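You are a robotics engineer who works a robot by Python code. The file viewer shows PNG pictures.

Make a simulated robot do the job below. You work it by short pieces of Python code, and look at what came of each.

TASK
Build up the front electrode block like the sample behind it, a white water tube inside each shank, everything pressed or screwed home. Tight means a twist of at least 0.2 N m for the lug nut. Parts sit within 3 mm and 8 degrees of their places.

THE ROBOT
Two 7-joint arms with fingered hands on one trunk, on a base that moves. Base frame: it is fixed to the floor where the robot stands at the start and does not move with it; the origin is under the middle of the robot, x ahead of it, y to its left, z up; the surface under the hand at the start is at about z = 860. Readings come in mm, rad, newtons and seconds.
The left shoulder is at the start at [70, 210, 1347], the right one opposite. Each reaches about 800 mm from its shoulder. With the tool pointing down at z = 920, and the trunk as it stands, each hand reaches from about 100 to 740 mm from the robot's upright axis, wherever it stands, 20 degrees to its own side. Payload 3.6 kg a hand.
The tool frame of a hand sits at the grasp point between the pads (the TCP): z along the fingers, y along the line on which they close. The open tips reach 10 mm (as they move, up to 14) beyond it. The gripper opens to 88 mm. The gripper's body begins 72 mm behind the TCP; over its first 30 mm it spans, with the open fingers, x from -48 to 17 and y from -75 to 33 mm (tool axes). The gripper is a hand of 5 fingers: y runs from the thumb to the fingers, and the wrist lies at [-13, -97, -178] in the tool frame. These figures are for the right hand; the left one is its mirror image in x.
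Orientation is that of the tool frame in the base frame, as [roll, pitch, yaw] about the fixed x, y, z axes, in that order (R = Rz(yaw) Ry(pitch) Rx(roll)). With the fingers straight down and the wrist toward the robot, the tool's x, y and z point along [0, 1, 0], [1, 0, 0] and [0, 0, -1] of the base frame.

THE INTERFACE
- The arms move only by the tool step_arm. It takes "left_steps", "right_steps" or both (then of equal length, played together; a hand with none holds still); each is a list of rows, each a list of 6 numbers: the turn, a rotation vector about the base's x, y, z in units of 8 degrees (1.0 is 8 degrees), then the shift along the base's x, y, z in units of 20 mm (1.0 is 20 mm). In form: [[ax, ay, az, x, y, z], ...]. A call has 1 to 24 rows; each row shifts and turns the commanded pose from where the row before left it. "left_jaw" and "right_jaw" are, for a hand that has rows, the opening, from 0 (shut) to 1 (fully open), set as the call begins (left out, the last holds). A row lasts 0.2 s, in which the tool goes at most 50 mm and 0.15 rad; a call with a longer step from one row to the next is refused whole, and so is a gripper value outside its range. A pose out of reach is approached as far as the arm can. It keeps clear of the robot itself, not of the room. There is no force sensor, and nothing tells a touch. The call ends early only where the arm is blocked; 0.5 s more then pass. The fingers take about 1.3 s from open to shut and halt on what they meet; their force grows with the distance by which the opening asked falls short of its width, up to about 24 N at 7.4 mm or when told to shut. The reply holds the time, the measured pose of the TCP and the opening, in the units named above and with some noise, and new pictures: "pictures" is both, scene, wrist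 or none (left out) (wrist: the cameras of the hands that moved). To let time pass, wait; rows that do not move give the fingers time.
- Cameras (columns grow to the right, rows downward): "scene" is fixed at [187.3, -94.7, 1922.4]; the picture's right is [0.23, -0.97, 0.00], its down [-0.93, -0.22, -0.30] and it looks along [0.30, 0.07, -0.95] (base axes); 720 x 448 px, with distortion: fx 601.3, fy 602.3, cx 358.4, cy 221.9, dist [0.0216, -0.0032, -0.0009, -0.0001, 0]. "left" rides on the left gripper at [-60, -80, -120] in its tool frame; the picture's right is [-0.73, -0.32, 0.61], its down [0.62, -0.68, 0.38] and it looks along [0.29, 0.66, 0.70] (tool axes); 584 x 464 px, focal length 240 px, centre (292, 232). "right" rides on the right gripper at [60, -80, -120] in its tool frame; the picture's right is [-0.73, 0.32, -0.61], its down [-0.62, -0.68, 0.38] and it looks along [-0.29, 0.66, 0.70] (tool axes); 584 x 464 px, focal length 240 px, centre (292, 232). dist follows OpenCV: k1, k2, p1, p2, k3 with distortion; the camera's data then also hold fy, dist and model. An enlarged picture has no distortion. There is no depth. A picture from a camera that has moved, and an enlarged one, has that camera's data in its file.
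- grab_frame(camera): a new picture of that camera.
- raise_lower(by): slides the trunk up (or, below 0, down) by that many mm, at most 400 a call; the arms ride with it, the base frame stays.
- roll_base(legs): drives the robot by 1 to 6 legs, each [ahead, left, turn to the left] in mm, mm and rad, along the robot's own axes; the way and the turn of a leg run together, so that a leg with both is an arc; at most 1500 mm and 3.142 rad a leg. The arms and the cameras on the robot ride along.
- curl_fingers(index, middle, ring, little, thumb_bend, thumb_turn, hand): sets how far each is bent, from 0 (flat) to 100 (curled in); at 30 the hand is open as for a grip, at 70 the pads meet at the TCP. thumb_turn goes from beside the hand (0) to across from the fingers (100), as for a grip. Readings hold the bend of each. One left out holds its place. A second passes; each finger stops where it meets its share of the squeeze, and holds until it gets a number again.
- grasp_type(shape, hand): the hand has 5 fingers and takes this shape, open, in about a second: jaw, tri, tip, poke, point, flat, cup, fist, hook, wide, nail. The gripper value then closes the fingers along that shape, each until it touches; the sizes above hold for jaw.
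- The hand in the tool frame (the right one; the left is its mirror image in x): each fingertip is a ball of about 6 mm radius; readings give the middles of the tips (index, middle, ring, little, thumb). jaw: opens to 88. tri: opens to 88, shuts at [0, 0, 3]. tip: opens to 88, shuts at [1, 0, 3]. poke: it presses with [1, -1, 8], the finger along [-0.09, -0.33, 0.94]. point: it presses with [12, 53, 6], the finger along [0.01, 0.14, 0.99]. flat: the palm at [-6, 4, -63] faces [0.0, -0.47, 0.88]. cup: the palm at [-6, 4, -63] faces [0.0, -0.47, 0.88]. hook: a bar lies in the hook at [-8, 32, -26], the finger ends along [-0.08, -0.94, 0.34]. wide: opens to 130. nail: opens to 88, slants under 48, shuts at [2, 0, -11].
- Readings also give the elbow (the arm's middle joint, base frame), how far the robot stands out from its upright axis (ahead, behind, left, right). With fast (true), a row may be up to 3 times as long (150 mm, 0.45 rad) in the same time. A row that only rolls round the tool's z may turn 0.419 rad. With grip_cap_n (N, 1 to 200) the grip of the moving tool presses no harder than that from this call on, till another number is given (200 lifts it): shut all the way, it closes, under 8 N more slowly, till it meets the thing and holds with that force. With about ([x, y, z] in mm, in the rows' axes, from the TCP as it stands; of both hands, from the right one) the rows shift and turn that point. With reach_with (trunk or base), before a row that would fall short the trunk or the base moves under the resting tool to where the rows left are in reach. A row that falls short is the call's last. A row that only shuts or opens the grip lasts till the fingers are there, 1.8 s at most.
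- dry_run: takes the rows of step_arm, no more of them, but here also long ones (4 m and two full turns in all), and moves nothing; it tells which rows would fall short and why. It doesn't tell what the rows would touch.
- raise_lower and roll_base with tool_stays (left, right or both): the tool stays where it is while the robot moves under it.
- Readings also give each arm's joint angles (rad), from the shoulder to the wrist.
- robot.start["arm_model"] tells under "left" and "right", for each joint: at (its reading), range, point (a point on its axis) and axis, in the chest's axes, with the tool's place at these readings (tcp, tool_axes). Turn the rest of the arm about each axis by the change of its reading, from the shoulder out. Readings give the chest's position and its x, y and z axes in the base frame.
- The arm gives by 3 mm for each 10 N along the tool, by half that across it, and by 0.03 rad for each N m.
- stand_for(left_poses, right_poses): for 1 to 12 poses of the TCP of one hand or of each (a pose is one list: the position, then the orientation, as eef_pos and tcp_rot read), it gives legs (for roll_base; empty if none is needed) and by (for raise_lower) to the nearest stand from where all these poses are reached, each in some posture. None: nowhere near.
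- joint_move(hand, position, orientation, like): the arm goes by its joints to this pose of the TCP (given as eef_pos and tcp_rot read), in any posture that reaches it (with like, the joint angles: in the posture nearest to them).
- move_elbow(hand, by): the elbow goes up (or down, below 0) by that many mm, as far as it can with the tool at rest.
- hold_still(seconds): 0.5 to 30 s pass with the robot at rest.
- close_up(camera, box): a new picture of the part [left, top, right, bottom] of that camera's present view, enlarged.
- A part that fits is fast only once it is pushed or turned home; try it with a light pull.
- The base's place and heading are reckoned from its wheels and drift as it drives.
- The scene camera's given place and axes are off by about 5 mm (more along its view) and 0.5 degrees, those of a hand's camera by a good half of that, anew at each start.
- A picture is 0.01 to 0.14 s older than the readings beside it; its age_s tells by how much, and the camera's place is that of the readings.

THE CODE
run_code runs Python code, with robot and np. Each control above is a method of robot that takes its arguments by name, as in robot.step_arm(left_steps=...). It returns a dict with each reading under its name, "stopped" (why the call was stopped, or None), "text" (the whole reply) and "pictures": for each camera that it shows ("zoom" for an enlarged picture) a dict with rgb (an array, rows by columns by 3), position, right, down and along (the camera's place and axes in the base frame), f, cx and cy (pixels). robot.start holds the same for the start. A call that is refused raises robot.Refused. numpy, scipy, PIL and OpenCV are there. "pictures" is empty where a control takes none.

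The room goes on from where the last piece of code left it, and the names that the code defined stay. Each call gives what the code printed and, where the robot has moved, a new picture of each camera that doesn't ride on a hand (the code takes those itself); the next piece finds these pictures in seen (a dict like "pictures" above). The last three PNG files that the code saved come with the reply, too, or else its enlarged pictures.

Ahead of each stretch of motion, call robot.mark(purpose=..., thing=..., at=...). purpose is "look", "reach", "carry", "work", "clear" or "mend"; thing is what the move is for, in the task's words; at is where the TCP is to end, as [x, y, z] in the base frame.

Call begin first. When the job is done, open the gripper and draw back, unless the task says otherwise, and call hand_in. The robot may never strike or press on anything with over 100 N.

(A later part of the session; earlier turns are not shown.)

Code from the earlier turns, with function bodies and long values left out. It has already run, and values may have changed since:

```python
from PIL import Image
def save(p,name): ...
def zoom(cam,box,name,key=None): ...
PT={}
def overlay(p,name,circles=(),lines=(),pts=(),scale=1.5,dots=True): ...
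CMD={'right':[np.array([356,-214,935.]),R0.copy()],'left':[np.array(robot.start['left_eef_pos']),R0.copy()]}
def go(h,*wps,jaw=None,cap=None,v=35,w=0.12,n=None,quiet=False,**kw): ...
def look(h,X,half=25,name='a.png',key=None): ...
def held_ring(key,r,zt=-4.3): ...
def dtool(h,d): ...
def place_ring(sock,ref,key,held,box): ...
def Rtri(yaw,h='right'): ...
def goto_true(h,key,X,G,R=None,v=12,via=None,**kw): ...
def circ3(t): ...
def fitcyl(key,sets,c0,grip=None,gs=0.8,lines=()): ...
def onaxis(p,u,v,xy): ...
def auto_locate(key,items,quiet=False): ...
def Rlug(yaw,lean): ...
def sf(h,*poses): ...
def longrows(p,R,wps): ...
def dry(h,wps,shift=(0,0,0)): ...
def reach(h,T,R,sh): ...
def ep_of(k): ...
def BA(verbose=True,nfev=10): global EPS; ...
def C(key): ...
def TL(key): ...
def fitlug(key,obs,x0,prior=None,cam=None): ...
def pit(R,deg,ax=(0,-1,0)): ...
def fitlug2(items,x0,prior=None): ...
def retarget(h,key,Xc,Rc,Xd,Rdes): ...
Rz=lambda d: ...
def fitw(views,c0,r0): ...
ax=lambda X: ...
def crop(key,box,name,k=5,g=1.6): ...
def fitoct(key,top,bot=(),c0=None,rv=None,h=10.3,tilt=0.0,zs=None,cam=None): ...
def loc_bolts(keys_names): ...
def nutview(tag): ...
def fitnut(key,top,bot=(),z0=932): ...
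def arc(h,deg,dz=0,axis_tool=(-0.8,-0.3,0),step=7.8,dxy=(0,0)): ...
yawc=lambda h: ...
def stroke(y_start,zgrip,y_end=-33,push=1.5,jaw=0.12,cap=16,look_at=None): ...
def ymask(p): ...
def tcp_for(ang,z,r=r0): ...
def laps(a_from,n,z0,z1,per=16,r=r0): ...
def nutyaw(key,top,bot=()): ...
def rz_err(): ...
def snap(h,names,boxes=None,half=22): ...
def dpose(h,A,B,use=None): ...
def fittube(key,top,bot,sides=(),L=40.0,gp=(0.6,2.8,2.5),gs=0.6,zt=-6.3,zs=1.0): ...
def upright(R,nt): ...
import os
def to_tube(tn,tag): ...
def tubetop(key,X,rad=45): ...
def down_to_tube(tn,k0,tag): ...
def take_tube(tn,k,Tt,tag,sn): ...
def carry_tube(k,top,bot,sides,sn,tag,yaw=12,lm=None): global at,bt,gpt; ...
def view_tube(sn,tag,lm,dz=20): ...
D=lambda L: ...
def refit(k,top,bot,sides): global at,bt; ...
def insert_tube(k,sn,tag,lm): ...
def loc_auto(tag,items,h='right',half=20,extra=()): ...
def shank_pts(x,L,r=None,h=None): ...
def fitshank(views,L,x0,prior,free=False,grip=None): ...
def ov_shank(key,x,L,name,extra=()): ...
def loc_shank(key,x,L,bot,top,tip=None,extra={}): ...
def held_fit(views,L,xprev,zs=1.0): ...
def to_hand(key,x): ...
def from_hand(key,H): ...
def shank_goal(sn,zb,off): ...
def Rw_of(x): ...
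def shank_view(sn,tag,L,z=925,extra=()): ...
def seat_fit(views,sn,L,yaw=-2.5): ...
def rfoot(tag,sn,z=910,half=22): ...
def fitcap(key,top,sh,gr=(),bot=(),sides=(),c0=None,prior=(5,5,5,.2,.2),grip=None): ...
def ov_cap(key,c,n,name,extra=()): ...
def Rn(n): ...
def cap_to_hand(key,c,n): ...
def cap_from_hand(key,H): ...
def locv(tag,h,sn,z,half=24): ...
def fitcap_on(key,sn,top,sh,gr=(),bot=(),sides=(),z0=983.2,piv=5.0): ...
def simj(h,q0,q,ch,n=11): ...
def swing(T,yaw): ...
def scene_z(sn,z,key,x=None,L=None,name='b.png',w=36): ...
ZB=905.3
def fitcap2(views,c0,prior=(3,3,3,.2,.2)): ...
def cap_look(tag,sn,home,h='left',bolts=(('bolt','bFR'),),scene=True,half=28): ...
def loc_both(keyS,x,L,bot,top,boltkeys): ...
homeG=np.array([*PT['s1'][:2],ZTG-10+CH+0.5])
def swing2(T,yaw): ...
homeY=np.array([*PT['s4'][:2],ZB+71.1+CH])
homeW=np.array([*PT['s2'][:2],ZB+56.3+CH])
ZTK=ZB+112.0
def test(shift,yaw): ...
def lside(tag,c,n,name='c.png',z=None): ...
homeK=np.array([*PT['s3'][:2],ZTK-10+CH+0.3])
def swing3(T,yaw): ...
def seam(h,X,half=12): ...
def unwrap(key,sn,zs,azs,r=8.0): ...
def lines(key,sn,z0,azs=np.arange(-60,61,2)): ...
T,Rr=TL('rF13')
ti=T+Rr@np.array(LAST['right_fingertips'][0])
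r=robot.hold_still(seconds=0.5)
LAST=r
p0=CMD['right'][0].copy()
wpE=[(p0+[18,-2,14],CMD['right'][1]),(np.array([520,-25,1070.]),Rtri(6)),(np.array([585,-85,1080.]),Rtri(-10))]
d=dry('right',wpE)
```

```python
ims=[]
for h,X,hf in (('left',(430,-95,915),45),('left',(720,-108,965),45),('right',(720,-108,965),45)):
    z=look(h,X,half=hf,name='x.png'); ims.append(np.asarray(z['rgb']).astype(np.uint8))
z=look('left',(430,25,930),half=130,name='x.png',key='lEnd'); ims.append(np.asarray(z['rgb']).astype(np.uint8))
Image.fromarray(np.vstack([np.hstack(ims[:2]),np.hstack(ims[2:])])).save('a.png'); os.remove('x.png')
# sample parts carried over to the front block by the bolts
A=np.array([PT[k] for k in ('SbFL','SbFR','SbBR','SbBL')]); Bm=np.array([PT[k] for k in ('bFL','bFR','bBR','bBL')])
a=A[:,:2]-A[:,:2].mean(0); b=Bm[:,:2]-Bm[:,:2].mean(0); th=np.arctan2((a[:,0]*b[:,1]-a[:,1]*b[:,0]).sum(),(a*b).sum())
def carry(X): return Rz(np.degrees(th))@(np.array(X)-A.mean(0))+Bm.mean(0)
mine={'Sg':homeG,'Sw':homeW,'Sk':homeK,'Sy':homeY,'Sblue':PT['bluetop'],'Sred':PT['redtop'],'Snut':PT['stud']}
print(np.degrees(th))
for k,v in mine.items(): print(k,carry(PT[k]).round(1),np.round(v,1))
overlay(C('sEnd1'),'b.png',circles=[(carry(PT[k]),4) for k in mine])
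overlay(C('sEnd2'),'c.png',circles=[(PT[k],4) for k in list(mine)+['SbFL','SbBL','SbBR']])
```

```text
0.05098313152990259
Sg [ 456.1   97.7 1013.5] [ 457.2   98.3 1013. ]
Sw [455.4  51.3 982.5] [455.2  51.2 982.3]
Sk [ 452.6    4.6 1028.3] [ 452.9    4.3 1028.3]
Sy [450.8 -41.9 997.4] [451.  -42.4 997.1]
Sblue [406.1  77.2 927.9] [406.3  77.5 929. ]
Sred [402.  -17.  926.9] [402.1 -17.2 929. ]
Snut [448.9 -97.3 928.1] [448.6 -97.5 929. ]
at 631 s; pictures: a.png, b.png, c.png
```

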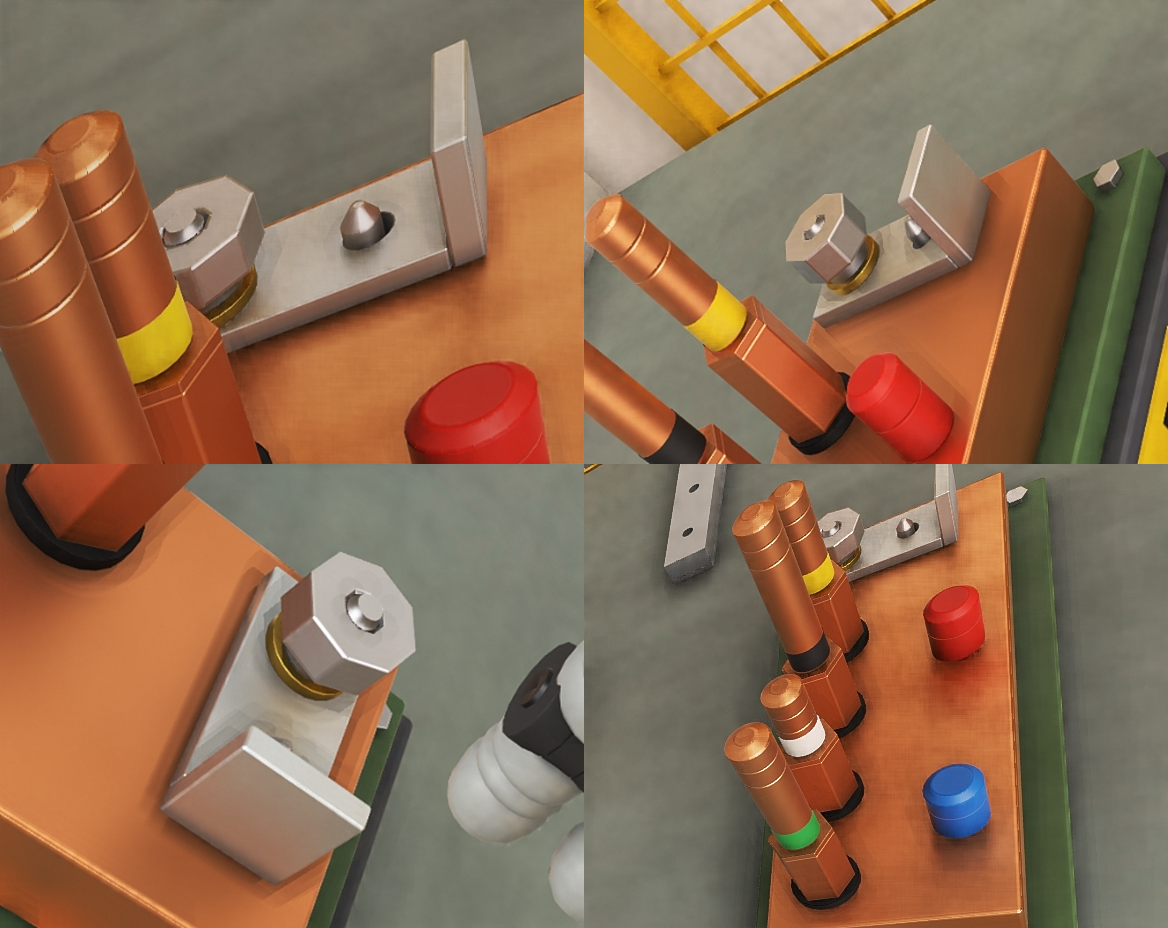

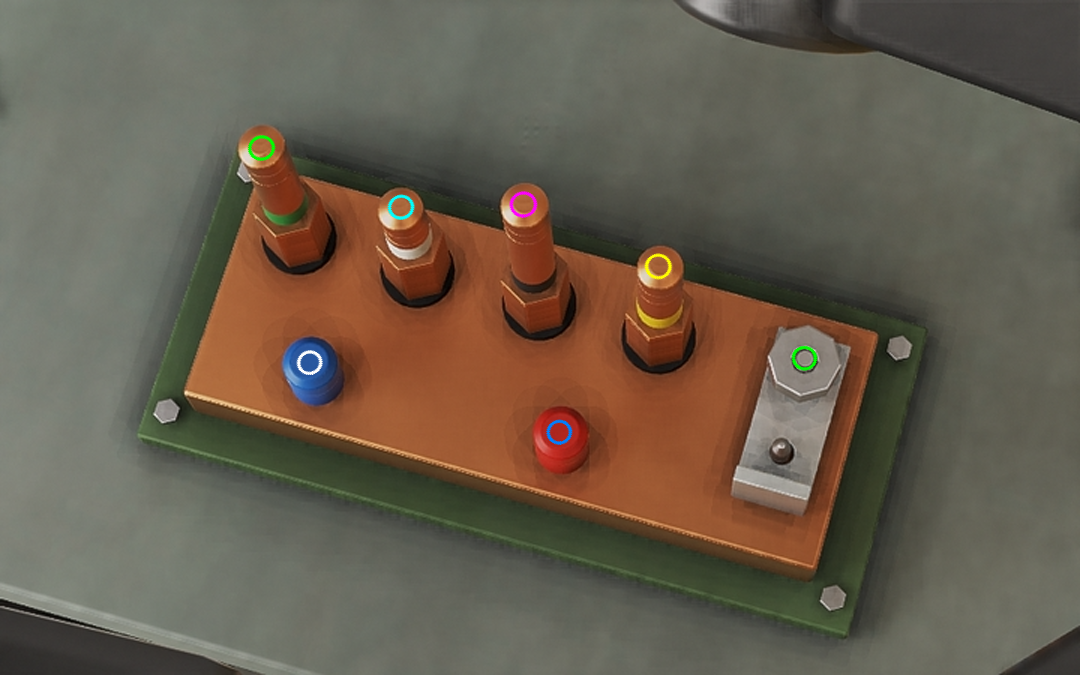

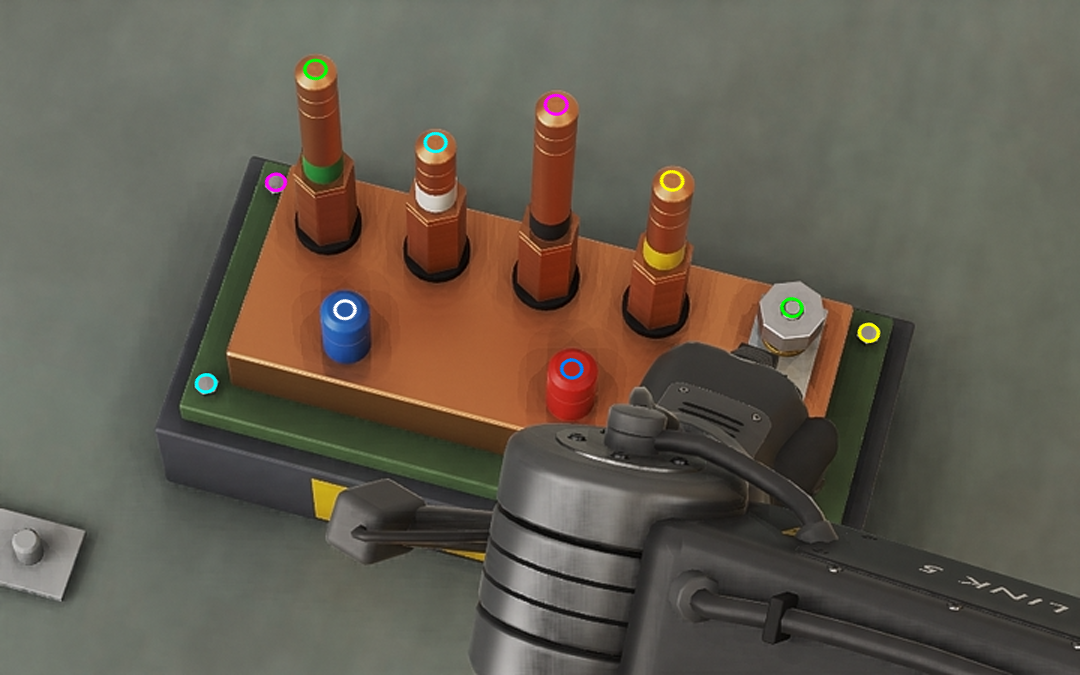

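```python
ims=[]
for h,X in (('left',PT['bluetop']-[0,0,16]),('left',PT['redtop']-[0,0,16]),('left',PT['Sblue']-[0,0,16]),('left',PT['Sred']-[0,0,16]),('right',PT['Sblue']-[0,0,16]),('right',PT['Sred']-[0,0,16])):
    z=look(h,X,half=28,name='x.png',key='tmpk'); 
    top=X+[0,0,16]; zb=900.45 if X[0]<500 else 900.45+A[:,2].mean()-Bm[:,2].mean()
    overlay(z,'x.png',circles=[((top[0],top[1],zb),10.9),((top[0],top[1],zb+28.55),6.5)],scale=0.9)
    ims.append(np.array(Image.open('x.png')))
os.remove('x.png'); print(A[:,2].mean()-Bm[:,2].mean())
Image.fromarray(np.vstack([np.hstack(ims[:3]),np.hstack(ims[3:])])).save('a.png')
```

```text
49.59450171319645
at 631 s; pictures: a.png
```

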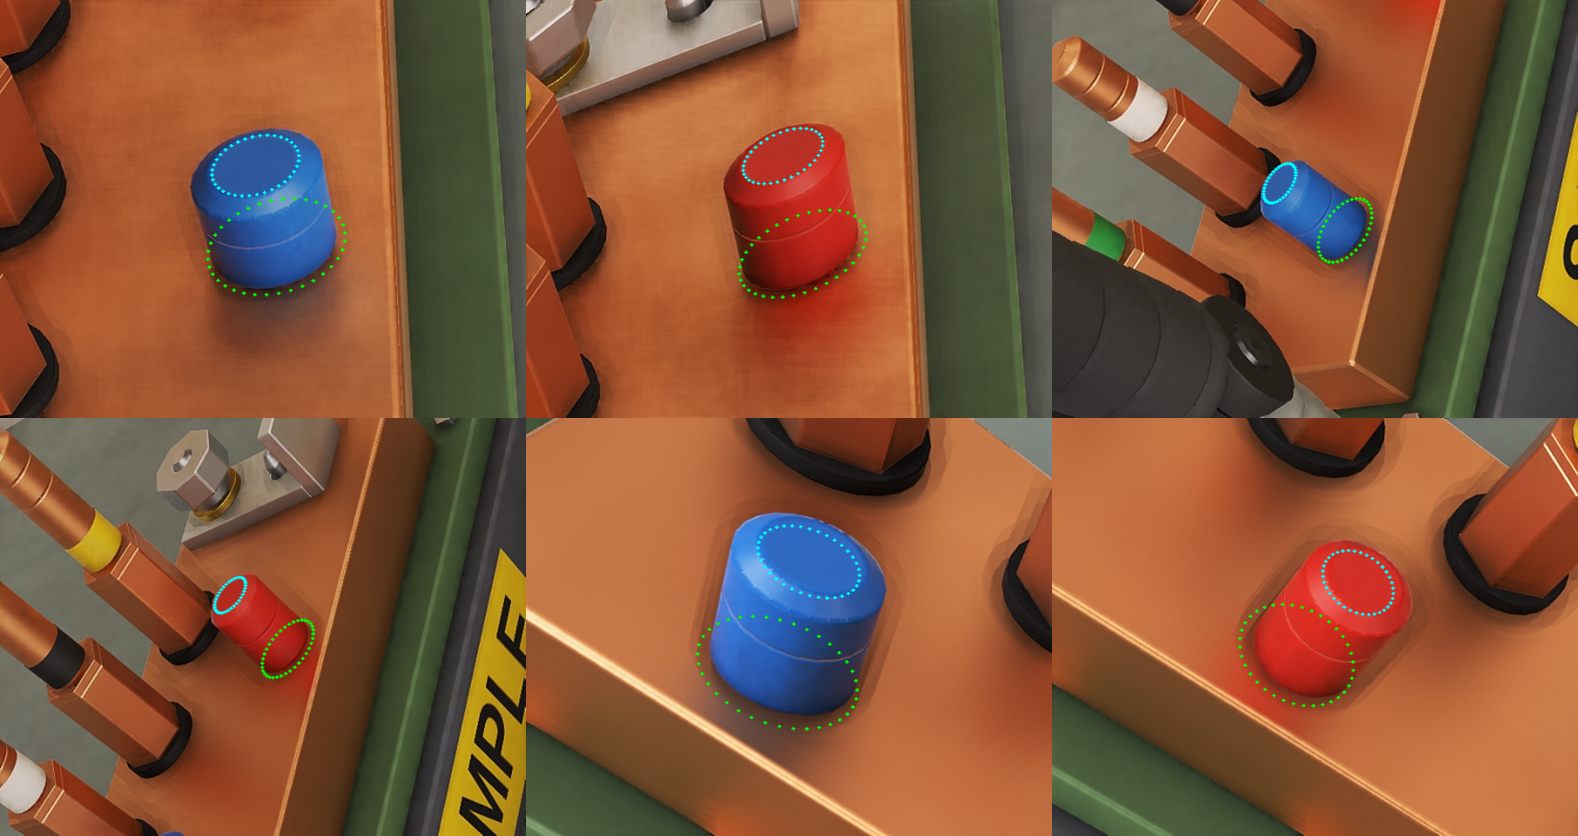

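```python
robot.mark(purpose='clear',thing='finished electrode block',at=[585,-85,1084])
r=robot.step_arm(left_steps=[[0]*6],right_steps=[[0]*6],left_jaw=1.0,right_jaw=1.0); LAST=r
print(r['stopped'],r['left_width'],r['right_width'],r['left_eef_pos'],r['right_eef_pos'],r['stands out'])
```

```text
None 86.3 81.9 [487.9, 259.9, 1102.0] [585.6, -85.4, 1083.8] [540.0, 267.0, 551.0, 507.0]
at 636 s; pictures: scene
```

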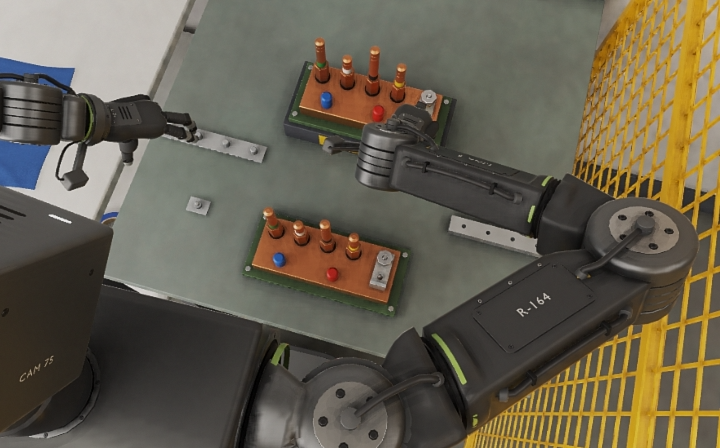

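Request:
hand_in()

```text
Handed in.
```

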